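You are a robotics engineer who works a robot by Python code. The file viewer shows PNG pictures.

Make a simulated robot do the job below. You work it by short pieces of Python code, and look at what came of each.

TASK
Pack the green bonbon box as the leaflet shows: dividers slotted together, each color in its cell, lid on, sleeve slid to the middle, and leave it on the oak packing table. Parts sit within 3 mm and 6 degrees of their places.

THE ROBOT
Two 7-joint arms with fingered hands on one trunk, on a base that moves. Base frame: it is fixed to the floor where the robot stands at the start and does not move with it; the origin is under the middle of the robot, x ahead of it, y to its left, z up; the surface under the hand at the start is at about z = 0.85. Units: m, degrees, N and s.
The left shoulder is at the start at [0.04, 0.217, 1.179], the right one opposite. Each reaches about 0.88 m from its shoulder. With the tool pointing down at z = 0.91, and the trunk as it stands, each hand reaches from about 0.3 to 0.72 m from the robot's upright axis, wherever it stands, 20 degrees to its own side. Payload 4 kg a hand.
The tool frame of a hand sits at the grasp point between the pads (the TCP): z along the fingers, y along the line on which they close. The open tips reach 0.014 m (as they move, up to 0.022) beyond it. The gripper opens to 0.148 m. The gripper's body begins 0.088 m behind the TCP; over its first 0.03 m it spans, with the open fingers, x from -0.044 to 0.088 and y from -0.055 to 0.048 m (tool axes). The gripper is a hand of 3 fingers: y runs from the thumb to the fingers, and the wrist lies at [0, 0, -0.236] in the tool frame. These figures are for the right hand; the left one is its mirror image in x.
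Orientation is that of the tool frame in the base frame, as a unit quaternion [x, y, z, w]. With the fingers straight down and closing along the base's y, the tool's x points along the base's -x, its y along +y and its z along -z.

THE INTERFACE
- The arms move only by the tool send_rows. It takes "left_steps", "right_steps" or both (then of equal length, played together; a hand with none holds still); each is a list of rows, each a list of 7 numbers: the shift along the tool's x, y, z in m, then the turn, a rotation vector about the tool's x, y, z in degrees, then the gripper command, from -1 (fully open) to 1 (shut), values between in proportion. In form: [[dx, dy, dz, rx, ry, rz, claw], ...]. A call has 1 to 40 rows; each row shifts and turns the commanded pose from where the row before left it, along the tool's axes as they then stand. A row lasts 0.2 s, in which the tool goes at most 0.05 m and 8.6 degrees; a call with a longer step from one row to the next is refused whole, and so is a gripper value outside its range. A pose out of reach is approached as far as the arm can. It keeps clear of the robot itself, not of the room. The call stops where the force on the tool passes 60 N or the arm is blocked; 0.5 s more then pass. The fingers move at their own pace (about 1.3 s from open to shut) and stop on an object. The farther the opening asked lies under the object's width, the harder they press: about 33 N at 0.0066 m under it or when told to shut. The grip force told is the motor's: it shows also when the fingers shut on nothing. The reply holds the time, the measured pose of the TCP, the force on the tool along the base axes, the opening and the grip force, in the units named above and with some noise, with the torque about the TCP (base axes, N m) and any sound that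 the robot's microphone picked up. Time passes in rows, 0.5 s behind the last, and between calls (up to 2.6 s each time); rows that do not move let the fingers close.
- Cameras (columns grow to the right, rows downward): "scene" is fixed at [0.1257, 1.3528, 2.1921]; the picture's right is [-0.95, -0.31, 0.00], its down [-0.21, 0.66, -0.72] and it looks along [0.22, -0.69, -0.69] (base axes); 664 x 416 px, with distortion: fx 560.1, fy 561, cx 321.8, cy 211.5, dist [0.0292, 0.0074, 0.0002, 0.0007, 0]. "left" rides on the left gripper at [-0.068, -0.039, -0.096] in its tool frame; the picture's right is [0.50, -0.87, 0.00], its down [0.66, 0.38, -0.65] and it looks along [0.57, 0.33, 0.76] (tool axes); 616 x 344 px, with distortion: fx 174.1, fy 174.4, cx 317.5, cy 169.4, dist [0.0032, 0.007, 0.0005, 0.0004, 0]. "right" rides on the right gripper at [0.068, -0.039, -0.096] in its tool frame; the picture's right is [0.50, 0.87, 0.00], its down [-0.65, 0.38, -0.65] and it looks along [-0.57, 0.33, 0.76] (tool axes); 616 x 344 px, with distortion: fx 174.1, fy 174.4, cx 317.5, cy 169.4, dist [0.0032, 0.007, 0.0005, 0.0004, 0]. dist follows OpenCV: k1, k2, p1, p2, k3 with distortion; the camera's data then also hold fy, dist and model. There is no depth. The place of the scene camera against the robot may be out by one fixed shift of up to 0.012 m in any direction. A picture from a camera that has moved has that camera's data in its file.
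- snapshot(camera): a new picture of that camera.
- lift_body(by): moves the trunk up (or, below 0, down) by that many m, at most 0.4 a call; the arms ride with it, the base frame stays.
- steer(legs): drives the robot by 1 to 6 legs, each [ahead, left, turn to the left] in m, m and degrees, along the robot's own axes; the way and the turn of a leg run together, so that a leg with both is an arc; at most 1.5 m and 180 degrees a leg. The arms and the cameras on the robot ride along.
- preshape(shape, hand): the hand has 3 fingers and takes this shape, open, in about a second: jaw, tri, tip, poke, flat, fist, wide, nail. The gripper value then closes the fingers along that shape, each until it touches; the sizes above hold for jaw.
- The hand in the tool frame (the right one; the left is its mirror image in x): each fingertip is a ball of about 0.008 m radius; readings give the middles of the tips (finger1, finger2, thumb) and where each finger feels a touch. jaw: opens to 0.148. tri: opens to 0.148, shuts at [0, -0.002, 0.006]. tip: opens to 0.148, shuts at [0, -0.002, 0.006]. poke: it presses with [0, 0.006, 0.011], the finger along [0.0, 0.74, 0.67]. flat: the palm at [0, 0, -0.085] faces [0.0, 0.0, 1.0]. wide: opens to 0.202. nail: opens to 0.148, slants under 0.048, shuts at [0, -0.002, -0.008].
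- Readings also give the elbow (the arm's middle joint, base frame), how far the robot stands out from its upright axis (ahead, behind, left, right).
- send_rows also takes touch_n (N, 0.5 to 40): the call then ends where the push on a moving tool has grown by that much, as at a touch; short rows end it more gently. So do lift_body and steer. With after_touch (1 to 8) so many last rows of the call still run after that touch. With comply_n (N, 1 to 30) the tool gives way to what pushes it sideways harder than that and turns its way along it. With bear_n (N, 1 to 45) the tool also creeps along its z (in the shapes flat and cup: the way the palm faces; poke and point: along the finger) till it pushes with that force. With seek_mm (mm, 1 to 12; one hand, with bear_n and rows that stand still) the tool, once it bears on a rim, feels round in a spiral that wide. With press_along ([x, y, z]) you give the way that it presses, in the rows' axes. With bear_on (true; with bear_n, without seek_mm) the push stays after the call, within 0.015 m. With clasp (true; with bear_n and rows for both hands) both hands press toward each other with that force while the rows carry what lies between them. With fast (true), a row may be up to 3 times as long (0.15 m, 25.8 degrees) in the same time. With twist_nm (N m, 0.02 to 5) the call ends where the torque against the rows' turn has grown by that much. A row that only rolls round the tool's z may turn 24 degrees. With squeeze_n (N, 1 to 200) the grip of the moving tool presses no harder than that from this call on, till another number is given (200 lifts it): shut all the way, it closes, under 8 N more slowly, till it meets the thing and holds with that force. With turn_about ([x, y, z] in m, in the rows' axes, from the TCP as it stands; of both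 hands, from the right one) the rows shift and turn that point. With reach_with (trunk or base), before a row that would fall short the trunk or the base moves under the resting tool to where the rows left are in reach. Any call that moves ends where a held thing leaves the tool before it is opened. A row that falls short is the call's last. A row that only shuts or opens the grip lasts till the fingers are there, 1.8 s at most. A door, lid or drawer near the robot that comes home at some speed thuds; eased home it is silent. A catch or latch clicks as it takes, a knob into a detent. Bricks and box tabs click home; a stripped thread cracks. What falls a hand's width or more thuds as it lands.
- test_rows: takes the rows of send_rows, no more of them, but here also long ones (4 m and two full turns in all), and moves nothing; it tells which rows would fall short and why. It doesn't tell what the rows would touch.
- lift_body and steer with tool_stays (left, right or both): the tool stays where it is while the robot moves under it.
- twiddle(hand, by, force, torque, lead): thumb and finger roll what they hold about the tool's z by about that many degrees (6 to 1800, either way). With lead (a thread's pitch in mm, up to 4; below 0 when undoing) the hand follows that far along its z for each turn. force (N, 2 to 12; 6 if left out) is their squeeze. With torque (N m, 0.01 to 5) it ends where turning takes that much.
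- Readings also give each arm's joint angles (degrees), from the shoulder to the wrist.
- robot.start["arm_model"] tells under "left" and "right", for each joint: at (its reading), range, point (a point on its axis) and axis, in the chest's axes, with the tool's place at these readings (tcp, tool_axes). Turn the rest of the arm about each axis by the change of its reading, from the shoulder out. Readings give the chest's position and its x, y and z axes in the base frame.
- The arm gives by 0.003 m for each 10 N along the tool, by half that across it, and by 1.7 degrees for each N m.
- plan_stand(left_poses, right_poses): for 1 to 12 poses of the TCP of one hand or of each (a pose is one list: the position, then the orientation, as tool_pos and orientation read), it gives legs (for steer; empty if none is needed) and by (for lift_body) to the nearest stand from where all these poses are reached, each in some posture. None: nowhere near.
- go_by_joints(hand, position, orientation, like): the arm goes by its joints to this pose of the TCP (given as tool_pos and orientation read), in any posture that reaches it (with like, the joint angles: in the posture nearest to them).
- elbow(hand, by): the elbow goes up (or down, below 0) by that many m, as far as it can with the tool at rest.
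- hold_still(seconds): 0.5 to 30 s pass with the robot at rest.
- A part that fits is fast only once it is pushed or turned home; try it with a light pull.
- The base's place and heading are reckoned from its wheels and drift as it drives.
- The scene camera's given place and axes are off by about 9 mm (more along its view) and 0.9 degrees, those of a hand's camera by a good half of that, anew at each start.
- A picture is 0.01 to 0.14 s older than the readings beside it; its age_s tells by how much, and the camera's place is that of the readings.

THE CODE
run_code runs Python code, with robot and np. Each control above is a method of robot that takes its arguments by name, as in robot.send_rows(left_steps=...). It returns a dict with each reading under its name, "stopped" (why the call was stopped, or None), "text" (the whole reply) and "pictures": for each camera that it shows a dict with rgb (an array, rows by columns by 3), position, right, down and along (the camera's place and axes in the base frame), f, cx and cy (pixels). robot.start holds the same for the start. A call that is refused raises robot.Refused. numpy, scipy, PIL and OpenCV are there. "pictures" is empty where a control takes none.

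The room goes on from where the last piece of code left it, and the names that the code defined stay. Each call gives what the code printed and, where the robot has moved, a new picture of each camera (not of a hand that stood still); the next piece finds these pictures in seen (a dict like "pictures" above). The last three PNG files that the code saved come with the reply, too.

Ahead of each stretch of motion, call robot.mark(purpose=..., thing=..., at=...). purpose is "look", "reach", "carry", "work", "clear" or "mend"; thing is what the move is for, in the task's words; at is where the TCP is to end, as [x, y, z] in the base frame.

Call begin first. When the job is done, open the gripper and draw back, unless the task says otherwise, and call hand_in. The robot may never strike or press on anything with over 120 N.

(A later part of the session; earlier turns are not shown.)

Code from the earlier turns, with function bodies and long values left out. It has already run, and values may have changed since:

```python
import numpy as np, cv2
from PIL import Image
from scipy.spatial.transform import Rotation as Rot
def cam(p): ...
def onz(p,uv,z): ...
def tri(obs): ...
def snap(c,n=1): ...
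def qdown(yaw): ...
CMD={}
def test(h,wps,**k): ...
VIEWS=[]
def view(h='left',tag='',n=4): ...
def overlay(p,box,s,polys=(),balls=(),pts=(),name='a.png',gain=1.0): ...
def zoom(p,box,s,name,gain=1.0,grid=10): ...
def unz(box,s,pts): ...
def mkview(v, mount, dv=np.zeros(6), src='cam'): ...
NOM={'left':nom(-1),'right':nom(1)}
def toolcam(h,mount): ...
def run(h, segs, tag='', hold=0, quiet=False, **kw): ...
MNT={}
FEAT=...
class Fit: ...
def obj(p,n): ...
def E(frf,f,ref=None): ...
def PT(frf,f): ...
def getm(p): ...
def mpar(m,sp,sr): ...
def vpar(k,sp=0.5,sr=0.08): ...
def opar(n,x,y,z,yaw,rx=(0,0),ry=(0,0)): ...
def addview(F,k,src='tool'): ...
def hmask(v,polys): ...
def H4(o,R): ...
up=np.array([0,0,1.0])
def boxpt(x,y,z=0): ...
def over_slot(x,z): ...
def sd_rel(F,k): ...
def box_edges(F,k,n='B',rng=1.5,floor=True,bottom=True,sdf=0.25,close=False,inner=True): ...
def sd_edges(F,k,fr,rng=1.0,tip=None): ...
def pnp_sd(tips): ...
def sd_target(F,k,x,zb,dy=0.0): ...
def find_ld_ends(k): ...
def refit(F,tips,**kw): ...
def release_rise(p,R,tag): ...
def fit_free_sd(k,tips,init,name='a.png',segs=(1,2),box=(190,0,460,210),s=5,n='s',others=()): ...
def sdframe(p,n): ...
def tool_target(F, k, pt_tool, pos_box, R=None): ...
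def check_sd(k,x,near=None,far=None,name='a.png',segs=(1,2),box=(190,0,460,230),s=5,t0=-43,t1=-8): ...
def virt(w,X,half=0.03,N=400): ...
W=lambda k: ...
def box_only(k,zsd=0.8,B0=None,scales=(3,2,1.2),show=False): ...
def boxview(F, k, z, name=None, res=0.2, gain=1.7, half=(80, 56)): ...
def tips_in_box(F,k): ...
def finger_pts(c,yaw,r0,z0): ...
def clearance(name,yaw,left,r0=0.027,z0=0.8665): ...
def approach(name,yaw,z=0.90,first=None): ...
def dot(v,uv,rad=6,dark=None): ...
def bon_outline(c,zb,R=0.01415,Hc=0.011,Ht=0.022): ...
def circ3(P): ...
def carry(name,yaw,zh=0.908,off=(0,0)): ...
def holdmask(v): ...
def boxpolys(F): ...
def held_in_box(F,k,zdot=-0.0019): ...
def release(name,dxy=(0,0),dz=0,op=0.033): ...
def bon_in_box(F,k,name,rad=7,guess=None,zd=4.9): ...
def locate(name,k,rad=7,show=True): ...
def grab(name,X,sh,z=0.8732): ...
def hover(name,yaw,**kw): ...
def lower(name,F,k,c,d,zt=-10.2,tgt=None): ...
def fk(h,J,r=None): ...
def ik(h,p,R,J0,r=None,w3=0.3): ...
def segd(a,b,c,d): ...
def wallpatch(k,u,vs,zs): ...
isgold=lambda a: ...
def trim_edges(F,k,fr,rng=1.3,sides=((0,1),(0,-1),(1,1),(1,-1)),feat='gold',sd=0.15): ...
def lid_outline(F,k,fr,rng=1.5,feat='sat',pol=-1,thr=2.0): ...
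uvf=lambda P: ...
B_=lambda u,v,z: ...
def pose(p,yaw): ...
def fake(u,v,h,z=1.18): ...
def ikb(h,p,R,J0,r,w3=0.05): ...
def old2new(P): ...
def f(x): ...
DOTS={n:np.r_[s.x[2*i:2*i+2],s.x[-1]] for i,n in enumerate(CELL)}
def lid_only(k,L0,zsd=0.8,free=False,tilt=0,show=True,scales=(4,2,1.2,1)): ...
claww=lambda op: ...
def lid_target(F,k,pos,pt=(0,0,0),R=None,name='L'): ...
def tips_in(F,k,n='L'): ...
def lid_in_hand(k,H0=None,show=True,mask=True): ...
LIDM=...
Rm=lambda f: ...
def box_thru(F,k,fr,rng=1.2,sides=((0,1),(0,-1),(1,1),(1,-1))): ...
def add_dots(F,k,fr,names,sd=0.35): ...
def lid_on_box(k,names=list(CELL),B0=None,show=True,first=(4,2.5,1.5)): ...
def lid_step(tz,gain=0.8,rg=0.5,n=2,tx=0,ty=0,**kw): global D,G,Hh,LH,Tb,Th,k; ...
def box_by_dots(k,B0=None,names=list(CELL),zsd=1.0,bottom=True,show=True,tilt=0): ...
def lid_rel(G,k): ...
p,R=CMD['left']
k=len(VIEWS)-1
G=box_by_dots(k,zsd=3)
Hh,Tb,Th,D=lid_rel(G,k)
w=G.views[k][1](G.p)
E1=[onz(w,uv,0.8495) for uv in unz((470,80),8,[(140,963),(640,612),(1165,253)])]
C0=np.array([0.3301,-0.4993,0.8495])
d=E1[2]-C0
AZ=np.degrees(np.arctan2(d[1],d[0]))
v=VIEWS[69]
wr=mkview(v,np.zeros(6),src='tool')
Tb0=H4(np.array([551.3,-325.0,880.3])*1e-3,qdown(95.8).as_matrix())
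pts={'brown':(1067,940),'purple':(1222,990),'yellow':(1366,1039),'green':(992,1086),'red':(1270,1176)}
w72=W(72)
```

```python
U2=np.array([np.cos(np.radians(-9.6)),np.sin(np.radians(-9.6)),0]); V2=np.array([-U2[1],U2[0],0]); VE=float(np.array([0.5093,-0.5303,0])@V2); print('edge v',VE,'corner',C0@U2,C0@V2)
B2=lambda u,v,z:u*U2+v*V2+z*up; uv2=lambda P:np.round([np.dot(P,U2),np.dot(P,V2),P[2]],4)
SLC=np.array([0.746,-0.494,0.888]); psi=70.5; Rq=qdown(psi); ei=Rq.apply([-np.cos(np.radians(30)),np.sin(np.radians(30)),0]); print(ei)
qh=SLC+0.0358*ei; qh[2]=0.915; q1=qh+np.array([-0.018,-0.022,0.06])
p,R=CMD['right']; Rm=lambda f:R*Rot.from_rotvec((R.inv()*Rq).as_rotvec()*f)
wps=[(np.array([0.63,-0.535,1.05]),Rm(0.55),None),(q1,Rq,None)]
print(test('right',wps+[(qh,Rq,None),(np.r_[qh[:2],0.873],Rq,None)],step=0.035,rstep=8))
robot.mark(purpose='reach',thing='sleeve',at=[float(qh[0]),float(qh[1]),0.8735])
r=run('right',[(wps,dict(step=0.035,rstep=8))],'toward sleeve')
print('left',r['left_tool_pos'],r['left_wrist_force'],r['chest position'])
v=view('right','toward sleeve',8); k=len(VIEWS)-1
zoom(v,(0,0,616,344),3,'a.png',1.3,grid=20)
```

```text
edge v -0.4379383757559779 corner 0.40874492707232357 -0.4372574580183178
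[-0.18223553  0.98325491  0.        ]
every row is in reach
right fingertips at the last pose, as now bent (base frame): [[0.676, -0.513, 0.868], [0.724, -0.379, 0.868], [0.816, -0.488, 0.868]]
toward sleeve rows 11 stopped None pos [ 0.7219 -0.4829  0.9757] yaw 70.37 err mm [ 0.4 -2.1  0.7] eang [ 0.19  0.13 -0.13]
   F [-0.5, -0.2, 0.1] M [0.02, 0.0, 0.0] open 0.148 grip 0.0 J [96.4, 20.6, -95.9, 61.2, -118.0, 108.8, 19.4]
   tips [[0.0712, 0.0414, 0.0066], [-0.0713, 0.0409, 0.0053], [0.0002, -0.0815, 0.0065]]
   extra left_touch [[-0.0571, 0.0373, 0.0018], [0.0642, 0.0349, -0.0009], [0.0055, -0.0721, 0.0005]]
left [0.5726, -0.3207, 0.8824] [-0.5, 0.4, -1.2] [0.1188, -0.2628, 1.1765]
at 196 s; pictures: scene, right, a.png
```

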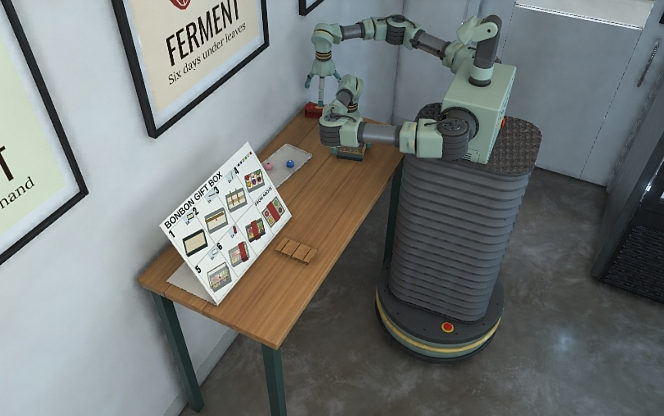

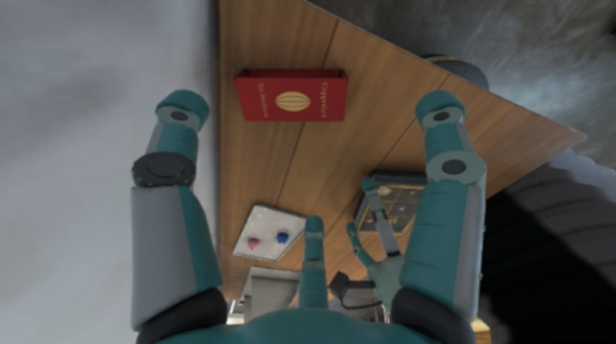

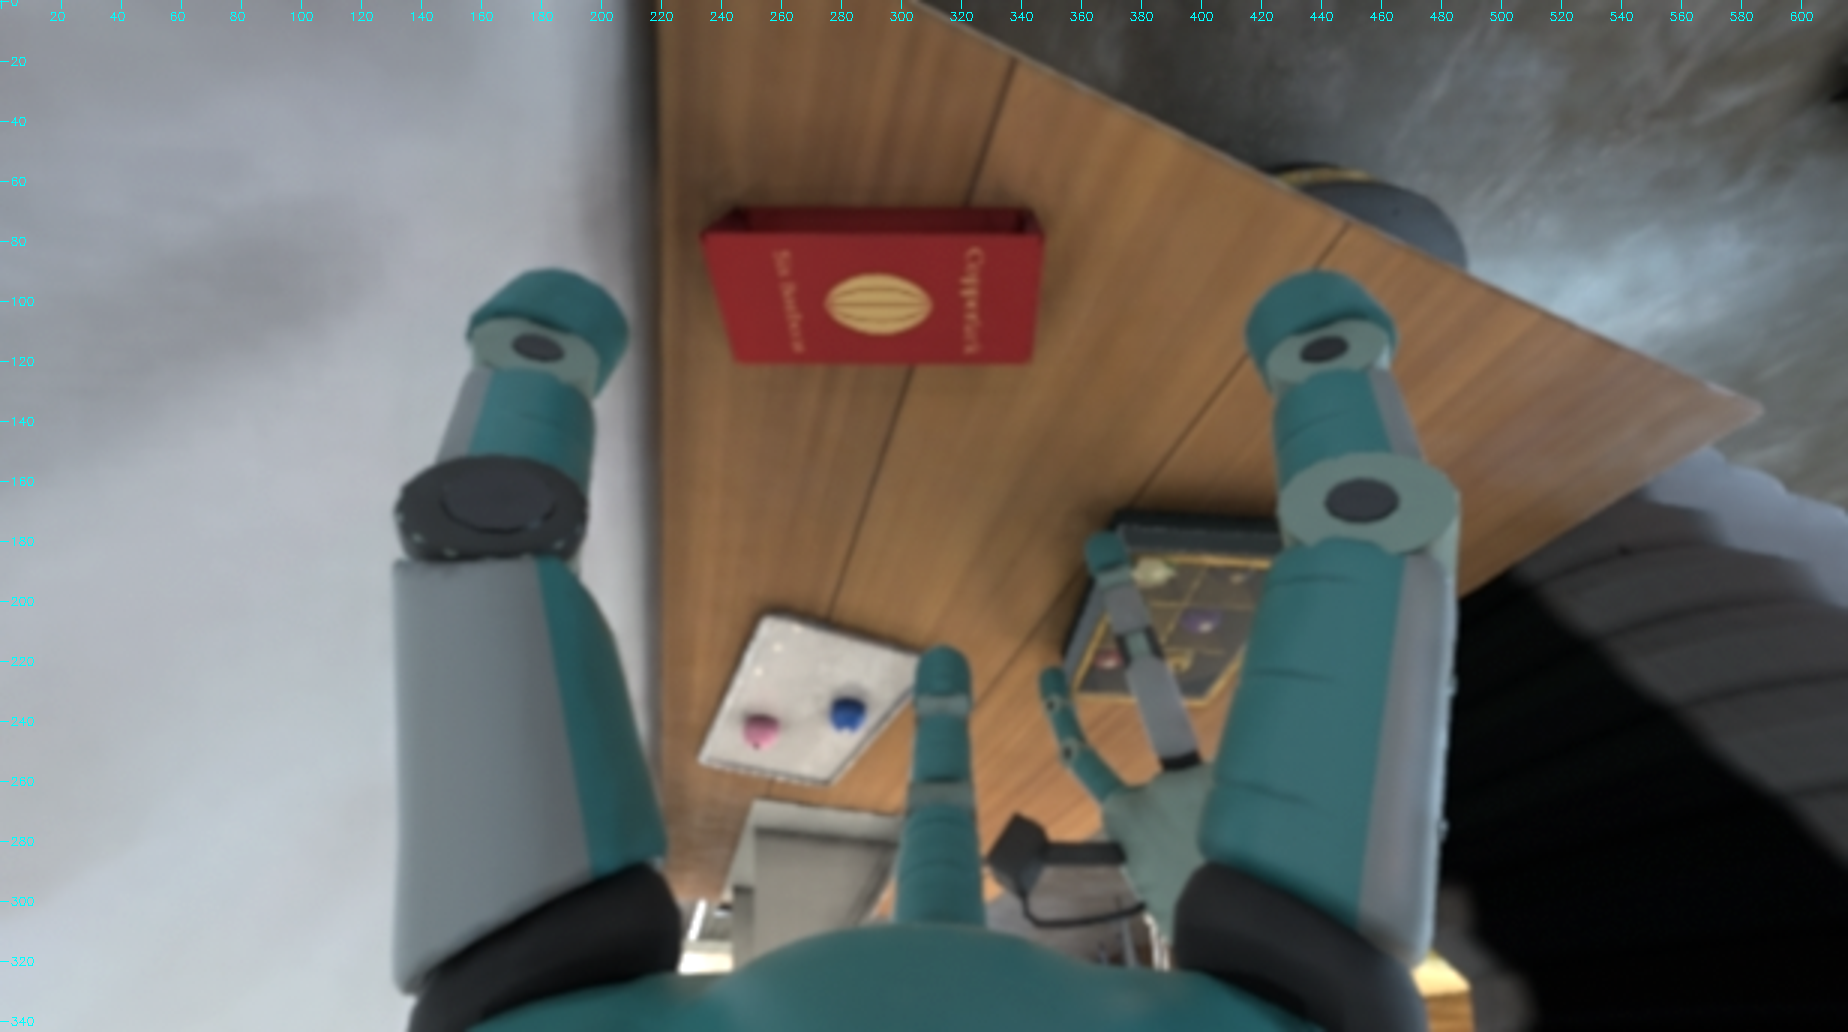

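```python
RMASK=[np.array([(130,344),(128,180),(132,155),(150,120),(155,95),(185,85),(212,103),(202,135),(200,190),(224,270),(228,322),(295,308),(303,212),(326,212),(332,308),(388,320),(396,280),(422,160),(422,130),(411,110),(420,92),(448,86),(468,108),(490,160),(490,344)])]
for i in (69,80): VIEWS[i]['mask']=hmask(VIEWS[i],RMASK)
p,R=CMD['right']
r=run('right',[([(qh+np.array([-0.003,-0.004,0.015]),R,None),(qh,R,None)],dict(n=4))],'above sleeve',hold=1)
v=view('right','above sleeve',8); k=len(VIEWS)-1; v['mask']=hmask(v,RMASK)
zoom(v,(120,40,500,260),5,'a.png',1.3)
```

```text
above sleeve rows 5 stopped None pos [ 0.7383 -0.4608  0.9167] yaw 70.37 err mm [-1.2 -2.   1.7] eang [ 0.09  0.07 -0.13]
   F [0.7, -0.4, 1.1] M [-0.01, -0.03, -0.02] open 0.148 grip 0.1 J [90.3, 15.0, -95.8, 53.0, -118.6, 103.2, 19.6]
   tips [[0.0712, 0.0414, 0.0066], [-0.0713, 0.0409, 0.0053], [0.0002, -0.0815, 0.0065]]
   extra left_touch [[-0.0582, 0.037, 0.002], [0.0629, 0.0368, -0.0015], [0.0047, -0.0714, -0.0002]]
at 198 s; pictures: scene, right, a.png
```

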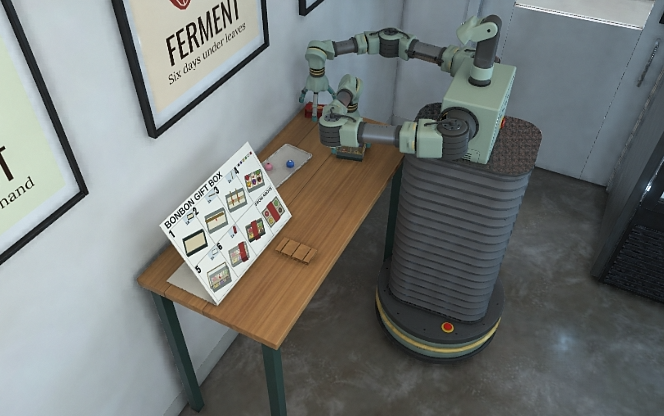

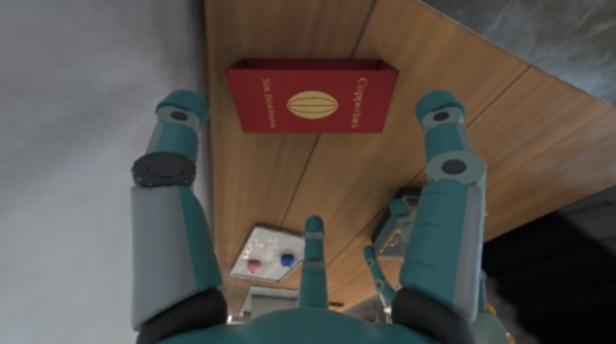

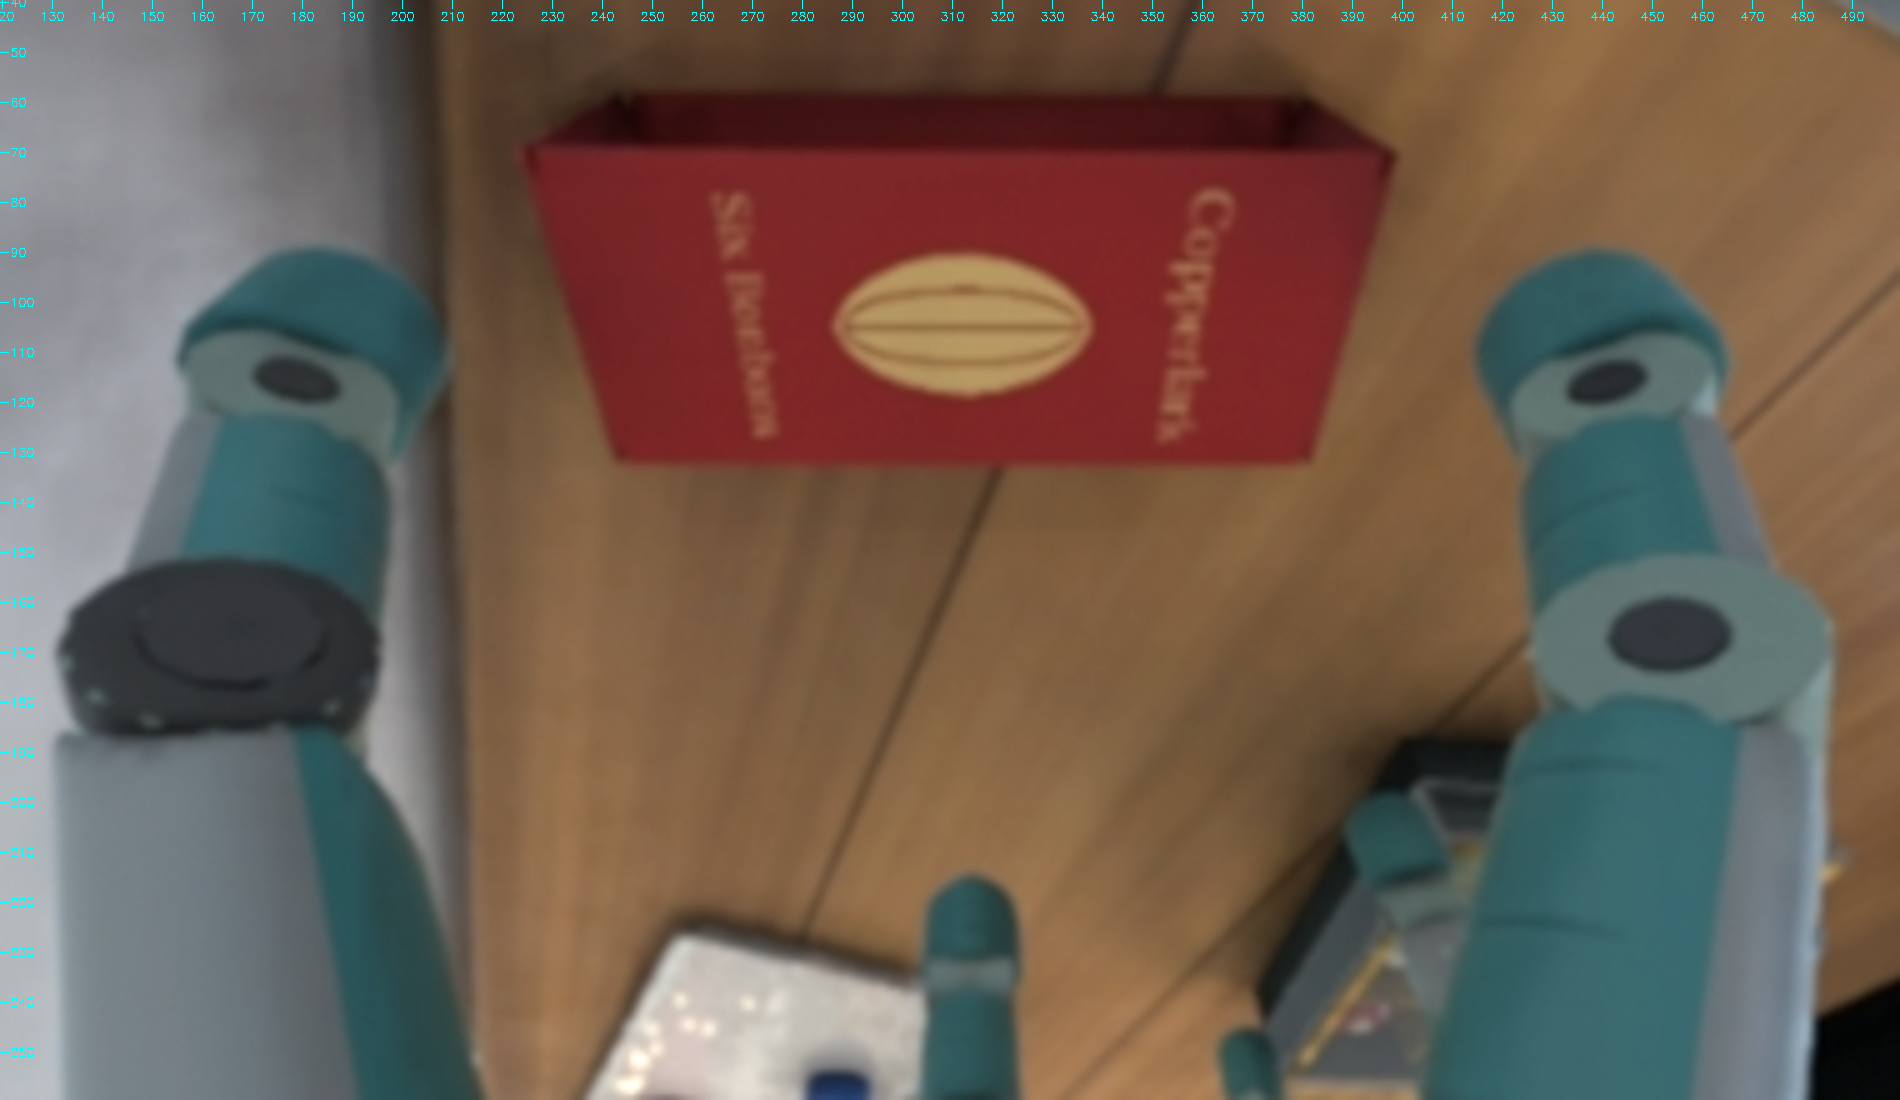

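```python
v2=snap('right',24); VIEWS[k]['rgb']=v2['rgb']; VIEWS[k].pop('_f',None)
def deblur(rgb,s=1.1,nsr=0.004):
    f=(rgb.astype(float)/255)**1.0; H,Wd=f.shape[:2]; P_=np.pad(f,((16,16),(16,16),(0,0)),mode='reflect'); fy=np.fft.fftfreq(P_.shape[0])[:,None]; fx=np.fft.fftfreq(P_.shape[1])[None]
    Gk=np.exp(-2*np.pi**2*s*s*(fx**2+fy**2)); Wn=Gk/(Gk**2+nsr)*(1+nsr)
    out=np.stack([np.real(np.fft.ifft2(np.fft.fft2(P_[...,i])*Wn)) for i in range(3)],-1)[16:-16,16:-16]
    return np.clip(out*255,0,255)
vd=dict(VIEWS[k]); vd['rgb']=deblur(v2['rgb'])
def zz(v,box,s,g): 
    x0,y0,x1,y1=box; return np.array(Image.fromarray(np.clip(255*(np.clip(v['rgb'][y0:y1,x0:x1]/255.*g,0,1))**0.8,0,255).astype(np.uint8)).resize(((x1-x0)*s,(y1-y0)*s),Image.BICUBIC))
Image.fromarray(np.vstack([np.hstack([zz(x,(216,50,262,84),20,1.7),zz(x,(360,50,406,84),20,1.7)]) for x in (VIEWS[k],vd)])).save('a.png')
Image.fromarray(np.vstack([np.hstack([zz(x,(230,112,276,140),20,1.7),zz(x,(350,112,396,140),20,1.7)]) for x in (VIEWS[k],vd)])).save('b.png')
print(v2['rgb'][52:76,300:325].mean(1).round(0))
print(v2['rgb'][122:138,290:305].mean(1).round(0))
```

```text
[[68. 47. 34.]
 [67. 47. 34.]
 [67. 46. 33.]
 [65. 45. 32.]
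 [62. 41. 29.]
 [58. 37. 27.]
 [54. 30. 22.]
 [49. 21. 17.]
 [48. 16. 15.]
 [50. 15. 15.]
 [52. 16. 16.]
 [53. 16. 17.]
 [54. 17. 17.]
 [56. 17. 18.]
 [57. 17. 17.]
 [57. 16. 17.]
 [59. 16. 16.]
 [67. 19. 20.]
 [82. 26. 27.]
 [93. 31. 32.]
 [97. 32. 32.]
 [98. 31. 32.]
 [99. 30. 32.]
 [98. 30. 31.]]
[[99. 30. 31.]
 [99. 30. 31.]
 [99. 30. 31.]
 [99. 30. 31.]
 [99. 30. 31.]
 [99. 30. 31.]
 [99. 30. 31.]
 [99. 30. 31.]
 [99. 31. 31.]
 [96. 33. 31.]
 [94. 40. 34.]
 [91. 50. 38.]
 [88. 57. 41.]
 [85. 60. 42.]
 [84. 61. 42.]
 [84. 62. 42.]]
at 198 s; pictures: a.png, b.png
```

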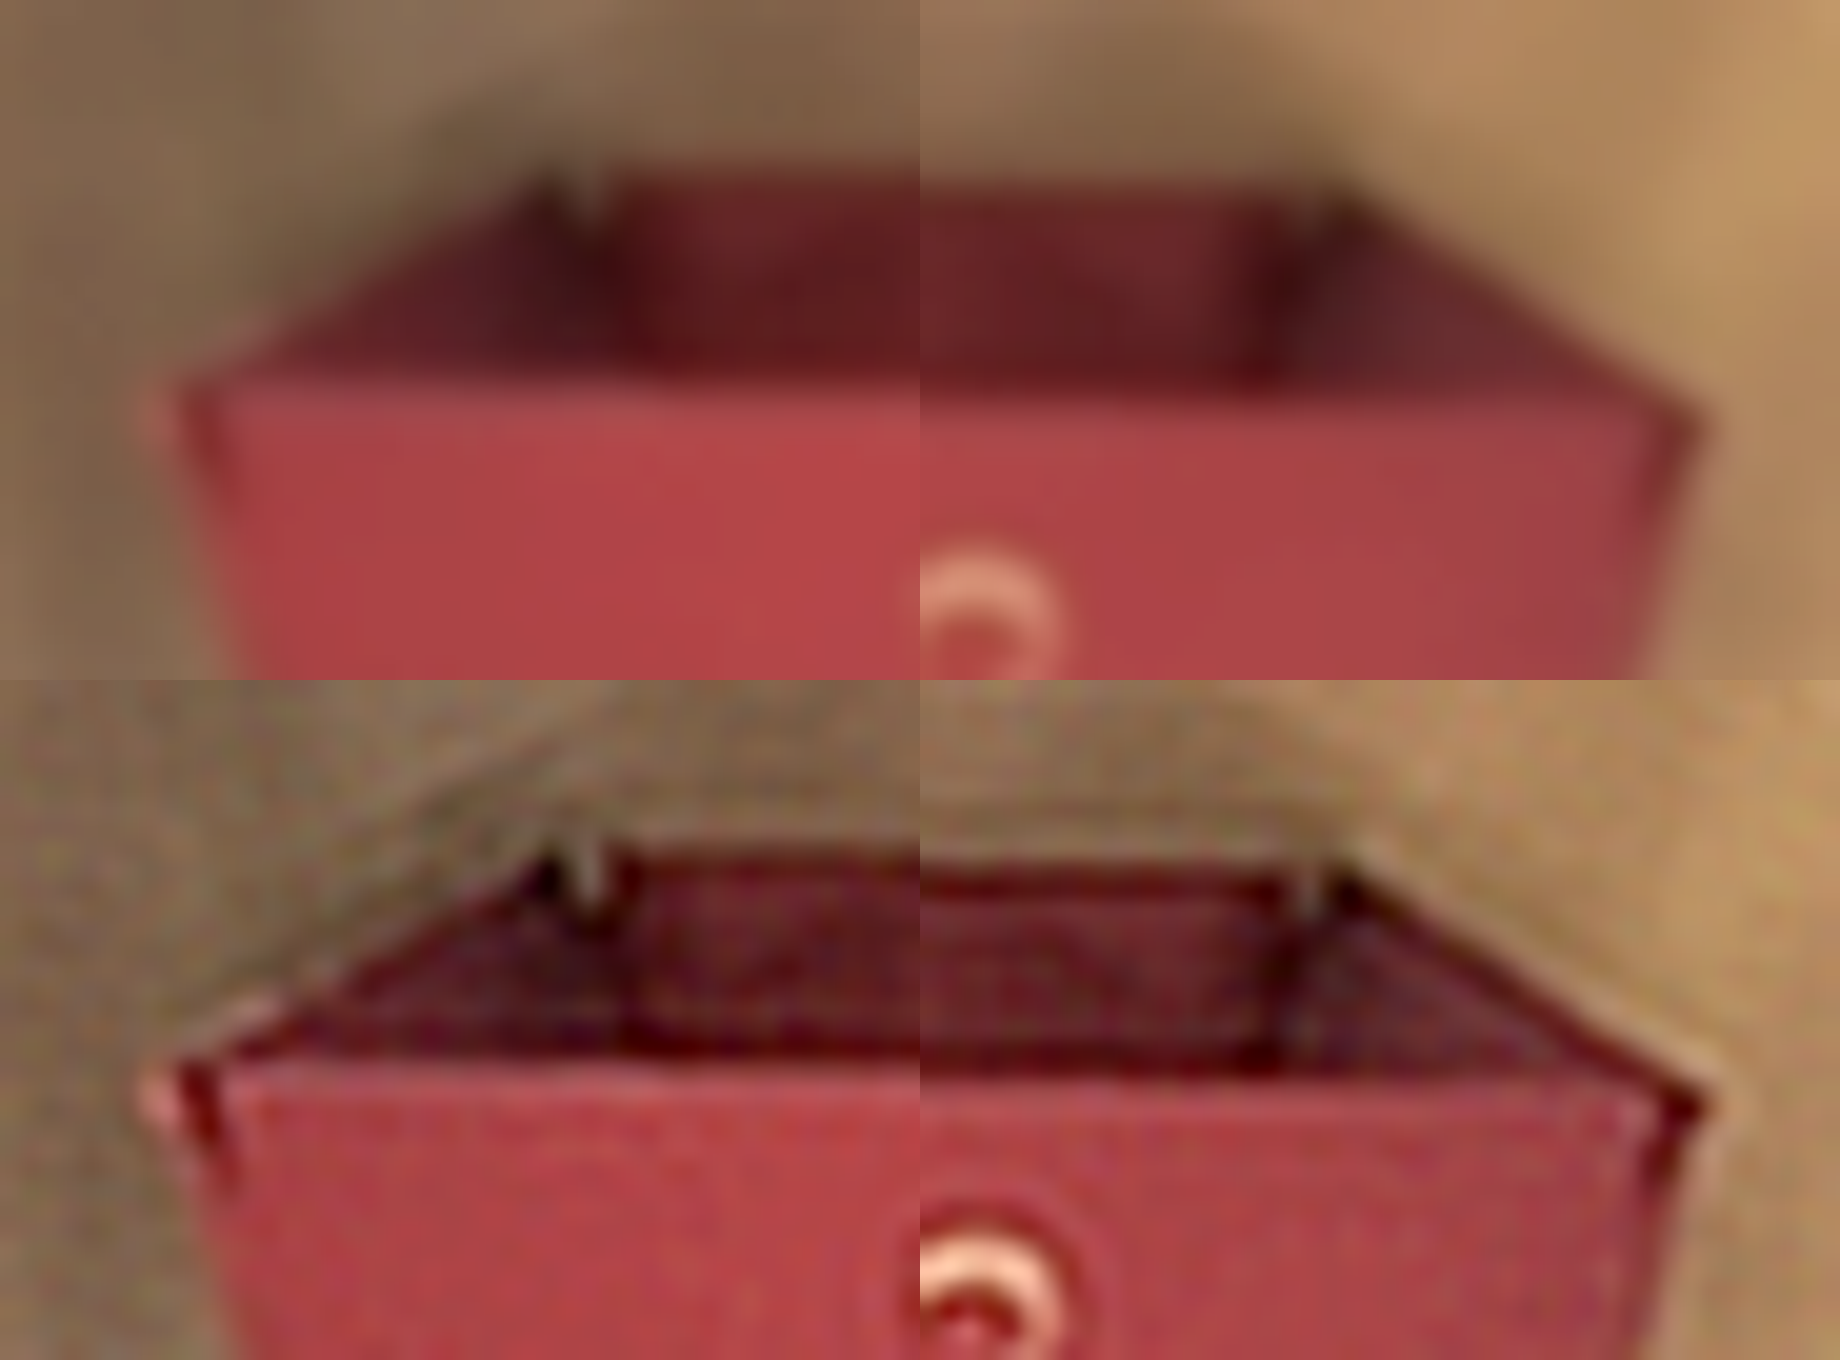

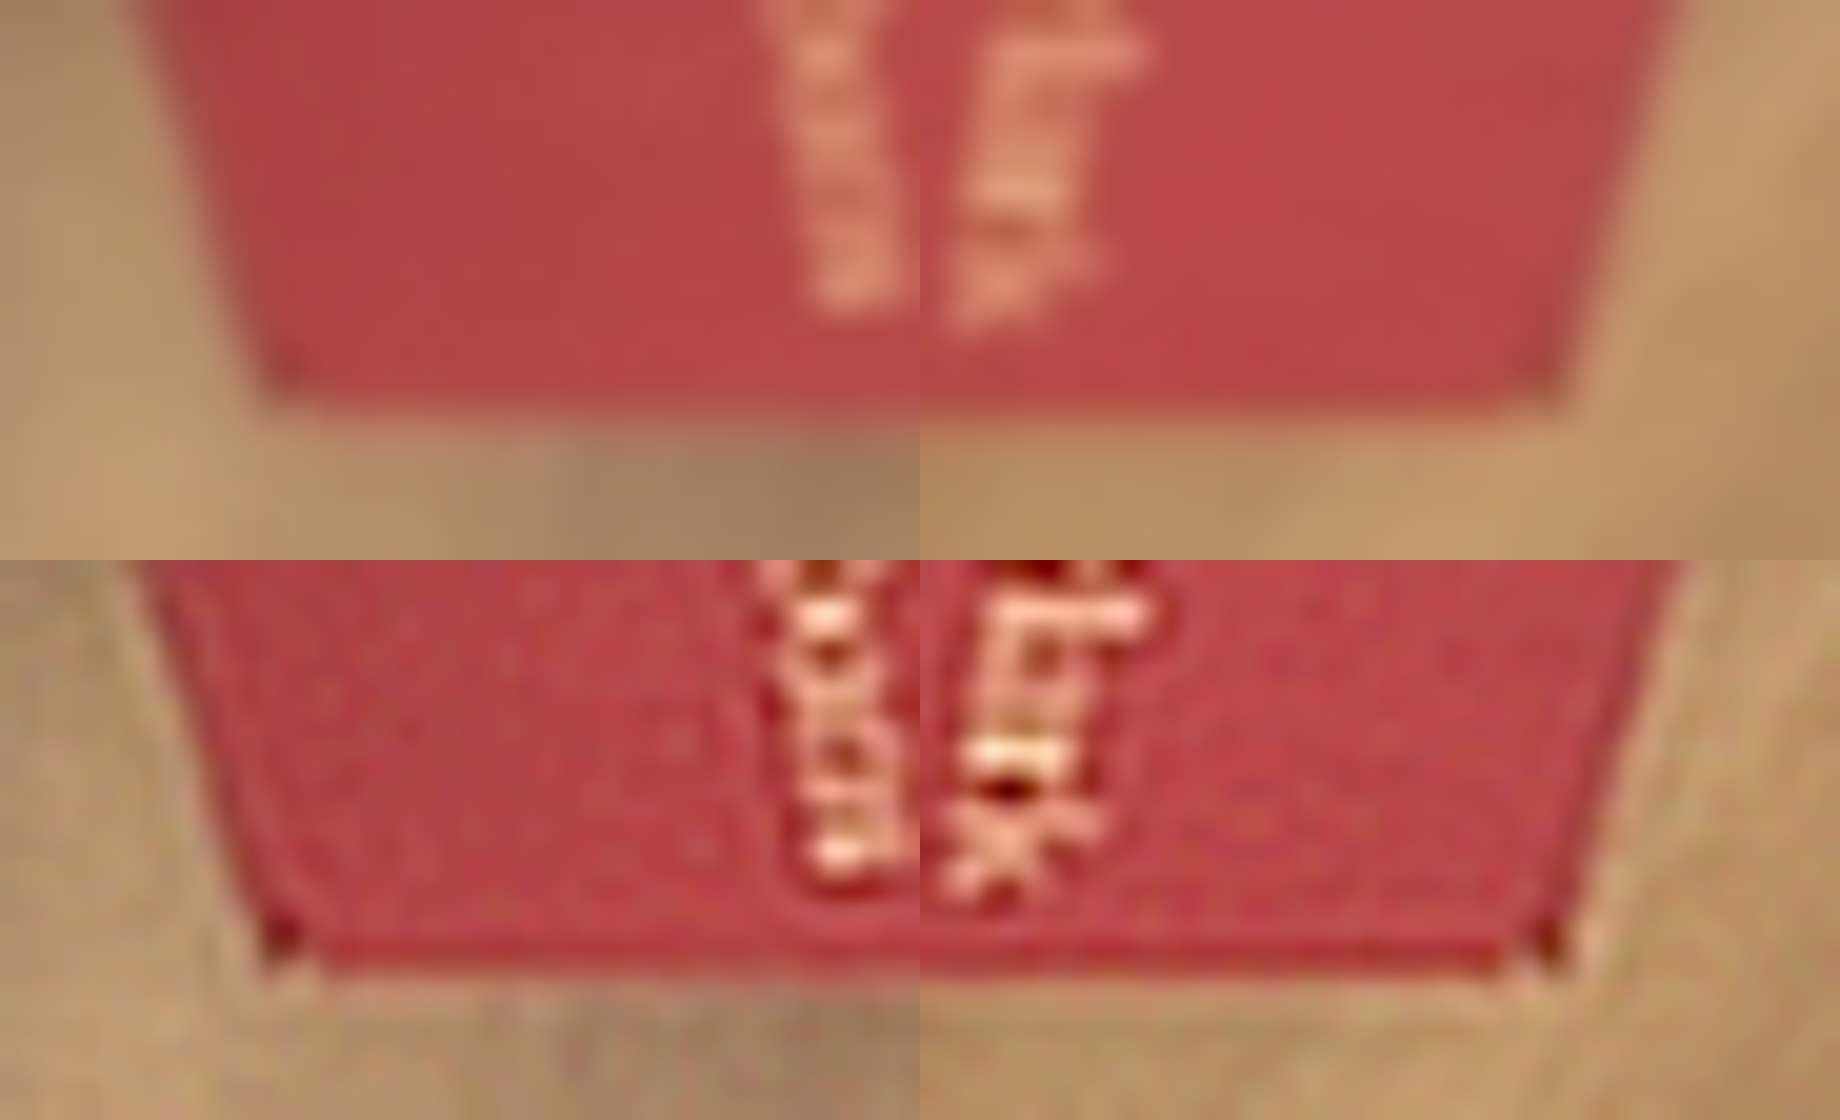

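```python
FEAT['redr']=lambda f:(f[...,0]-1.35*f[...,1])
isred=lambda a:(a[:,0]>1.9*a[:,1])
def sleeve_edges(F,k,fr,rng=1.5,top_only=False):
    p=F.p; w=F.views[k][1](p); o,R=fr(p); c=R.T@(cam(w)[0]-o)*1000
    for ax in (0,1):
        for sg in (1,-1):
            def seg(p,z,ax=ax,sg=sg):
                a=p['Ls']/2; b=p['Ws']/2
                return ((sg*a,-b,z),(sg*a,b,z)) if ax==0 else ((-a,sg*b,z),(a,sg*b,z))
            nrm=np.zeros(3); nrm[ax]=sg; facing=c[ax]*sg-(p['Ls'] if ax==0 else p['Ws'])/2
            if facing<0: F.edges.append((k,E(fr,lambda p,seg=seg:seg(p,0),-nrm),dict(feat='G',pol=-1,rng=rng,t0=0.12,t1=0.88,chk=lambda a,b:isred(a)&~isred(b))))
            elif facing>8:
                F.edges.append((k,E(fr,lambda p,seg=seg:seg(p,0),-nrm),dict(feat='R',pol=1,rng=rng,t0=0.12,t1=0.88,sd=0.2,chk=lambda a,b:isred(a)&isred(b))))
                if not top_only: F.edges.append((k,E(fr,lambda p,seg=seg:seg(p,p['Hs']),(0,0,-1)),dict(feat='G',pol=-1,rng=rng,t0=0.12,t1=0.88,sd=0.25,chk=lambda a,b:isred(a)&~isred(b))))
    if top_only: return
    for sx in (1,-1):
        for sy in (1,-1):
            fx=c[0]*sx-p['Ls']/2; fy=c[1]*sy-p['Ws']/2
            if fx*fy<0 and max(fx,fy)>8: F.edges.append((k,E(fr,lambda p,sx=sx,sy=sy:((sx*p['Ls']/2,sy*p['Ws']/2,0),(sx*p['Ls']/2,sy*p['Ws']/2,p['Hs'])),(-sx,-sy,0)),dict(feat='G',pol=-1,rng=rng,t0=0.15,t1=0.85,sd=0.2,chk=lambda a,b:isred(a)&~isred(b))))
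def table_edges(F,k,rng=2):
    fr=lambda p:(np.array([p['Tx'],p['Ty'],849.5])*1e-3,Rot.from_euler('z',p['Taz'],degrees=True).as_matrix())
    wood=lambda a,b:(a[:,0]>1.5*a[:,2])&(b[:,0]<1.3*b[:,2])
    F.edges.append((k,E(fr,lambda p:((0,0,0),(p['Td'],0,0)),(0,1,0)),dict(feat='sat',pol=1,rng=rng,t0=0.02,t1=0.98,sd=0.5,chk=wood)))
    F.edges.append((k,E(fr,lambda p:((0,0,0),(0,500,0)),(1,0,0)),dict(feat='sat',pol=1,rng=rng,t0=0.02,t1=0.98,sd=0.8,chk=wood)))
ks=[69,80,81]
par={**mpar(np.zeros(6),5,0.6),**opar('S',746,-494,888,10.5),'Ls':(111,None),'Ws':(44,None),'Hs':(39,None),'Tx':(330.1,1),'Ty':(-499.3,1),'Taz':(-9.6,0.1),'Td':(495,0),**opar('B',(551.3,0.7),(-325.0,0.7),(880.3,0.4),(95.8,0.15))}
for i in ks: par.update(vpar(i,0.8,0.1))
def initpts(F):
    fr=lambda p:obj(p,'S')
    cor=lambda sx,sy,z:(lambda p:(sx*p['Ls']/2,sy*p['Ws']/2,z*p['Hs']))
    # sleeve frame: +x toward the robot, +y toward the left
    for kk,L_ in {81:[((-1,-1,0),(223.5,68.5)),((1,-1,0),(398.5,70.3)),((-1,1,0),(242.3,131.5)),((1,1,0),(381.8,132)),((-1,-1,1),(242.5,58)),((1,-1,1),(382,59))],
                  80:[((-1,-1,0),(232.3,77)),((1,-1,0),(347.8,78)),((-1,1,0),(244.3,120.5)),((1,1,0),(343,120.5)),((-1,-1,1),(244,68.5)),((1,-1,1),(343,69))],
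                  69:[((1,-1,1),(268.5,145.3)),((1,1,1),(285.5,148.3)),((-1,-1,0),(262.6,185.6)),((-1,1,0),(279.2,188.4))]}.items():
        for cc,uv in L_: F.points.append((kk,PT(fr,cor(*cc)),np.array(uv),1.0))
def dots69(F):
    for n,pt in pts.items(): F.points.append((69,PT(lambda p:obj(p,'B'),lambda p,n=n:DOTS[n]),unz((225,0),8,[pt])[0],0.3))
FS0=Fit(par)
for i in ks: addview(FS0,i)
initpts(FS0); dots69(FS0); FS0.extra.append(lambda p:(p['Sz']-p['Hs']-849.5)/0.4); FS0.solve(scales=(1,),only=lambda k:k[0]!='v')
FS=Fit(par); FS.p.update(FS0.p)
for i in ks: addview(FS,i); sleeve_edges(FS,i,lambda p:obj(p,'S')); table_edges(FS,i)
dots69(FS); FS.extra.append(lambda p:(p['Sz']-p['Hs']-849.5)/0.4); FS.solve(scales=(1.5,1.2,1),only=lambda k:k[0]!='v'); FS.report()
FS.draw(81,(200,40,430,150),8,'a.png',gain=1.5); FS.draw(80,(200,0,616,200),4,'b.png',gain=1.3);
```

```text
cost 4.1 mx=2.12(2.68)  my=-3.02(2.32)  mz=-3.40(3.29)  ma=-0.19(0.33)  mb=0.37(0.42)  mc=0.51(0.36)  Sx=745.75(2.02)  Sy=-495.80(2.16)  Sz=887.62(1.54)  Syaw=9.70(0.50)  Ls=111.25(1.73)  Ws=43.94(0.91)  Hs=38.09(1.50)  Tx=330.10(1.00)  Ty=-499.30(1.00)  Taz=-9.60(0.10)  Bx=551.37(0.68)  By=-324.94(0.68)  Bz=880.27(0.40)  Byaw=95.82(0.15)
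cost 25.9 mx=5.03(1.44)  my=-0.94(1.09)  mz=0.65(1.60)  ma=0.19(0.15)  mb=0.18(0.18)  mc=0.25(0.17)  Sx=742.82(1.44)  Sy=-494.31(1.05)  Sz=889.61(0.73)  Syaw=10.05(0.17)  Ls=108.48(0.76)  Ws=43.22(0.32)  Hs=39.99(0.62)  Tx=329.95(0.89)  Ty=-499.98(1.06)  Taz=-9.61(0.10)  Bx=551.49(0.64)  By=-324.76(0.70)  Bz=880.27(0.40)  Byaw=95.82(0.15)
[0:69 n7 0.04/0.16] [1:69 n6 -0.20/0.12] [2:69 n6 -0.05/0.06] [4:69 n11 0.04/0.15] [5:69 n12 0.03/0.20] [6:69 n3 -0.05/0.17] [7:69 n3 0.14/0.27] [8:69 n44 -0.08/0.48] [9:69 n20 -0.03/0.51] [10:80 n16 -0.01/0.17] [11:80 n17 -0.03/0.21] [12:80 n37 -0.00/0.12] [13:80 n43 0.09/0.07] [14:80 n37 -0.17/0.09] [15:80 n3 0.01/0.08] [16:80 n5 -0.01/0.10] [17:80 n29 0.18/0.36] [18:80 n7 0.24/0.58] [19:81 n24 0.06/0.15] [20:81 n25 0.07/0.12] [21:81 n51 0.01/0.07] [22:81 n60 0.13/0.12] [23:81 n52 0.11/0.15] [24:81 n7 -0.04/0.14] [25:81 n8 -0.28/0.25] [26:81 n19 -0.12/0.18] [27:81 n16 -0.08/0.60]
points [[-0.1, -0.4], [0.0, -0.4], [0.7, 0.1], [-0.2, 0.1], [-0.0, 0.4]]
at 198 s; pictures: a.png, b.png
```

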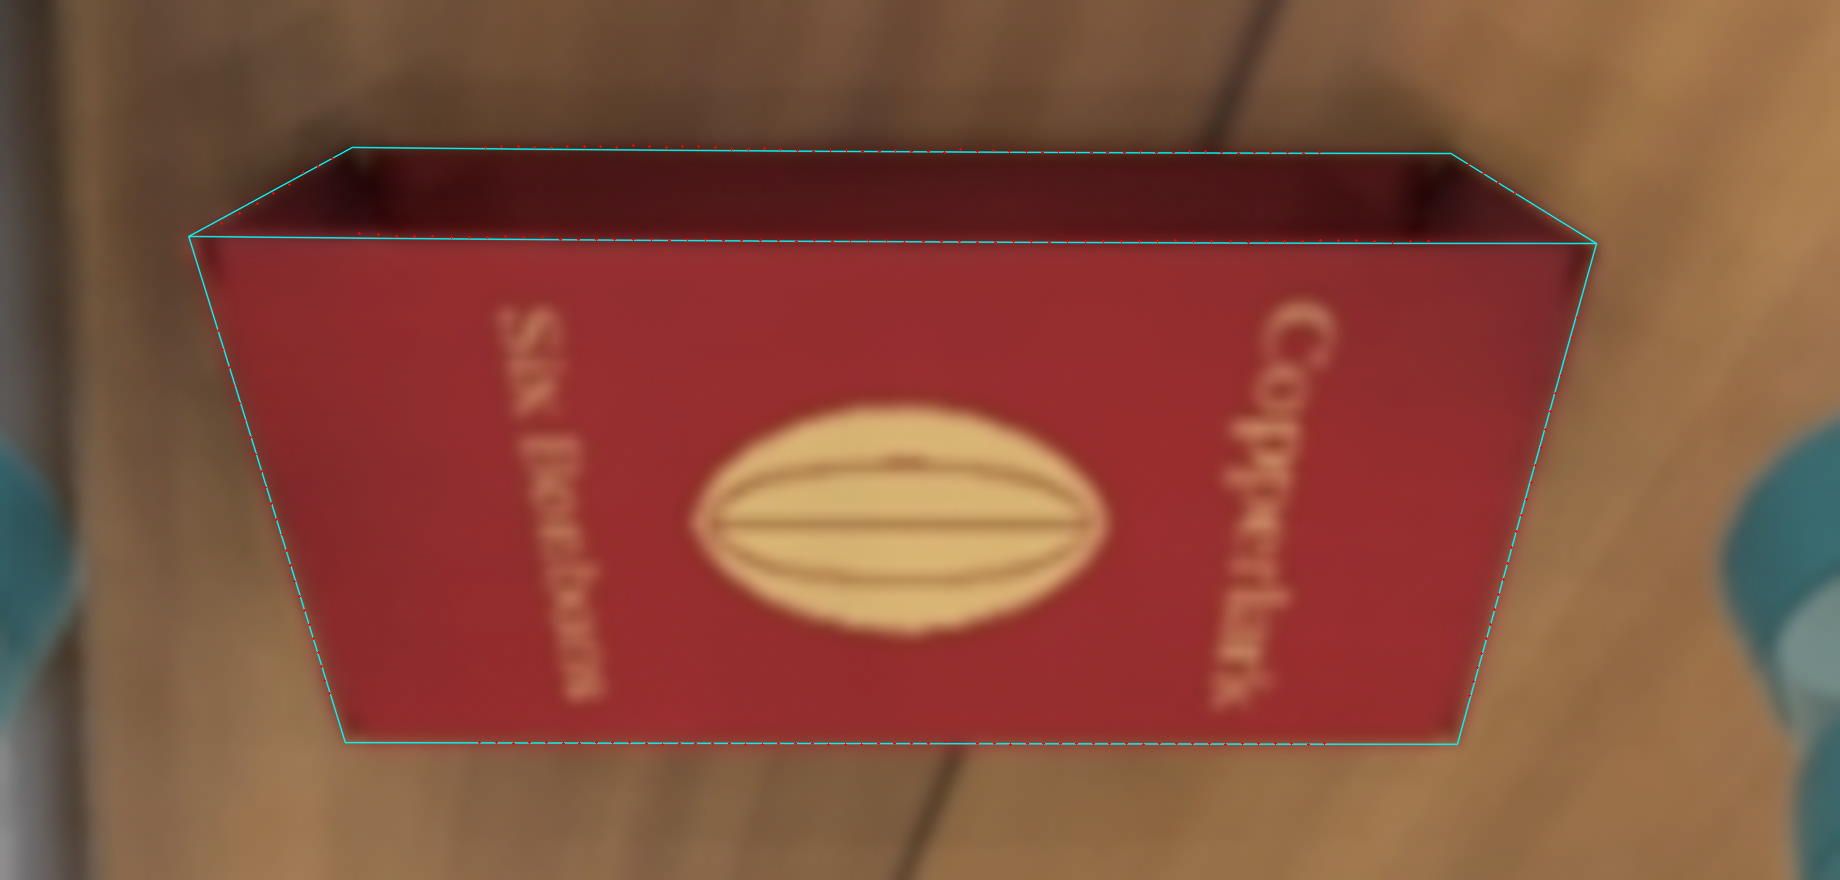

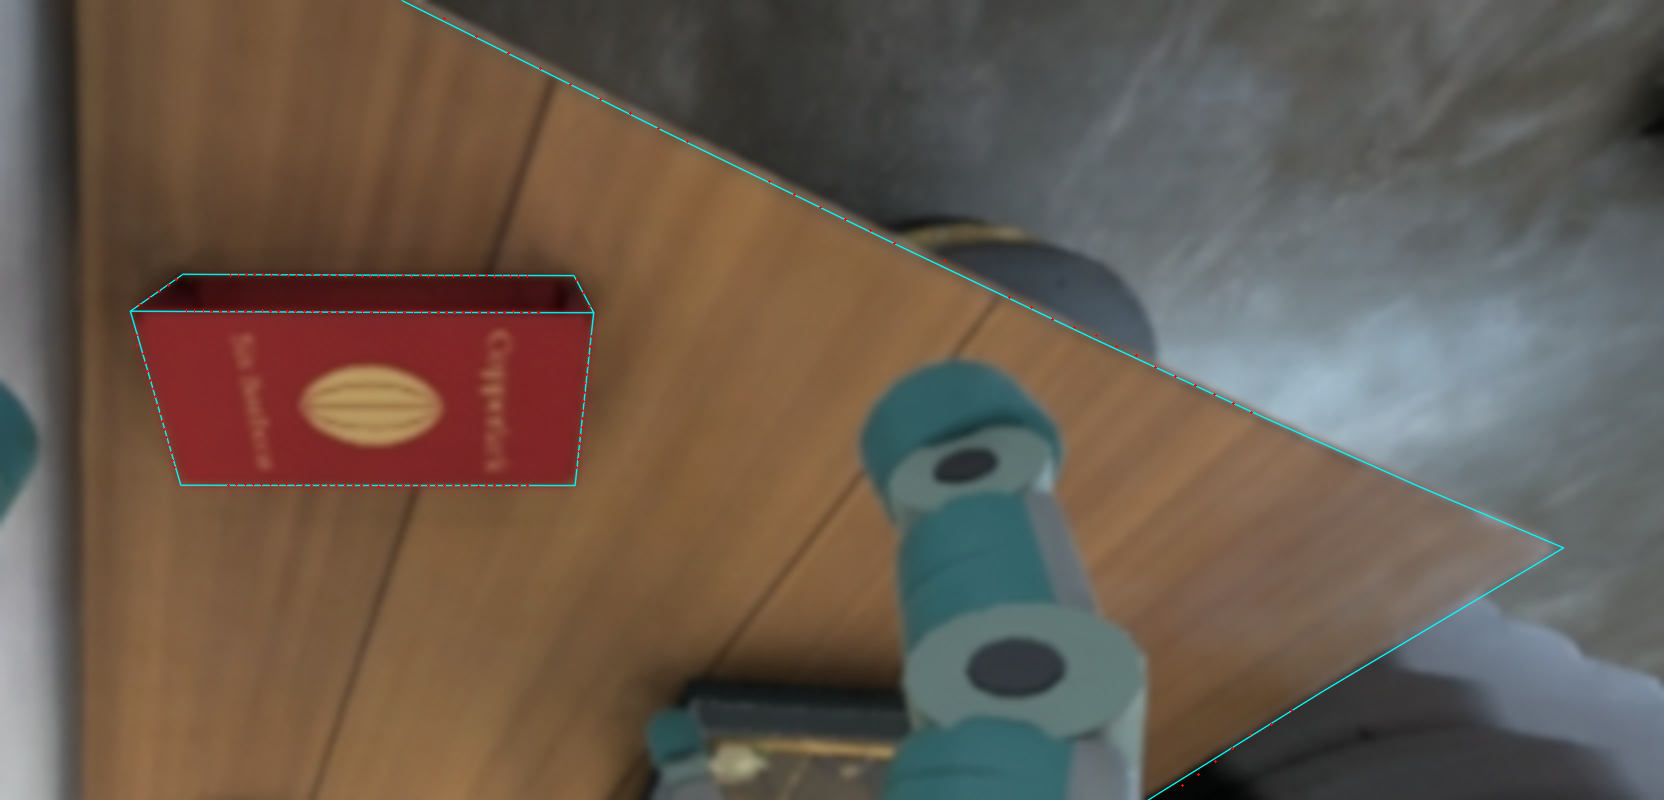

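```python
MR=getm(FS.p); tcr=toolcam('right',MR); tcr['rgb']=VIEWS[81]['rgb']
print('cam in tool',(cam(tcr)[0]*1000).round(1))
tl=toolcam('left',MNT['tool']); tl['rgb']=VIEWS[71]['rgb']
a=overlay(tcr,(130,60,500,250),5,balls=[(t,0.008) for t in VIEWS[81]['tips']],name='a.png',gain=1.4)
b=overlay(tl,(130,60,500,250),5,balls=[(t,0.008) for t in VIEWS[71]['tips']],name='b.png',gain=1.4)
tips_in(FS,81,'S')
```

```text
cam in tool [ 70.8 -34.8 -94.9]
tool origin [ -1.8  33.4 -27. ] rot [-60.42  -0.1    0.13]
[[ 69.4  -8.  -20.5]
 [ -1.4 115.6 -21.9]
 [-72.5  -7.  -20.3]]
at 198 s; pictures: a.png, b.png
```

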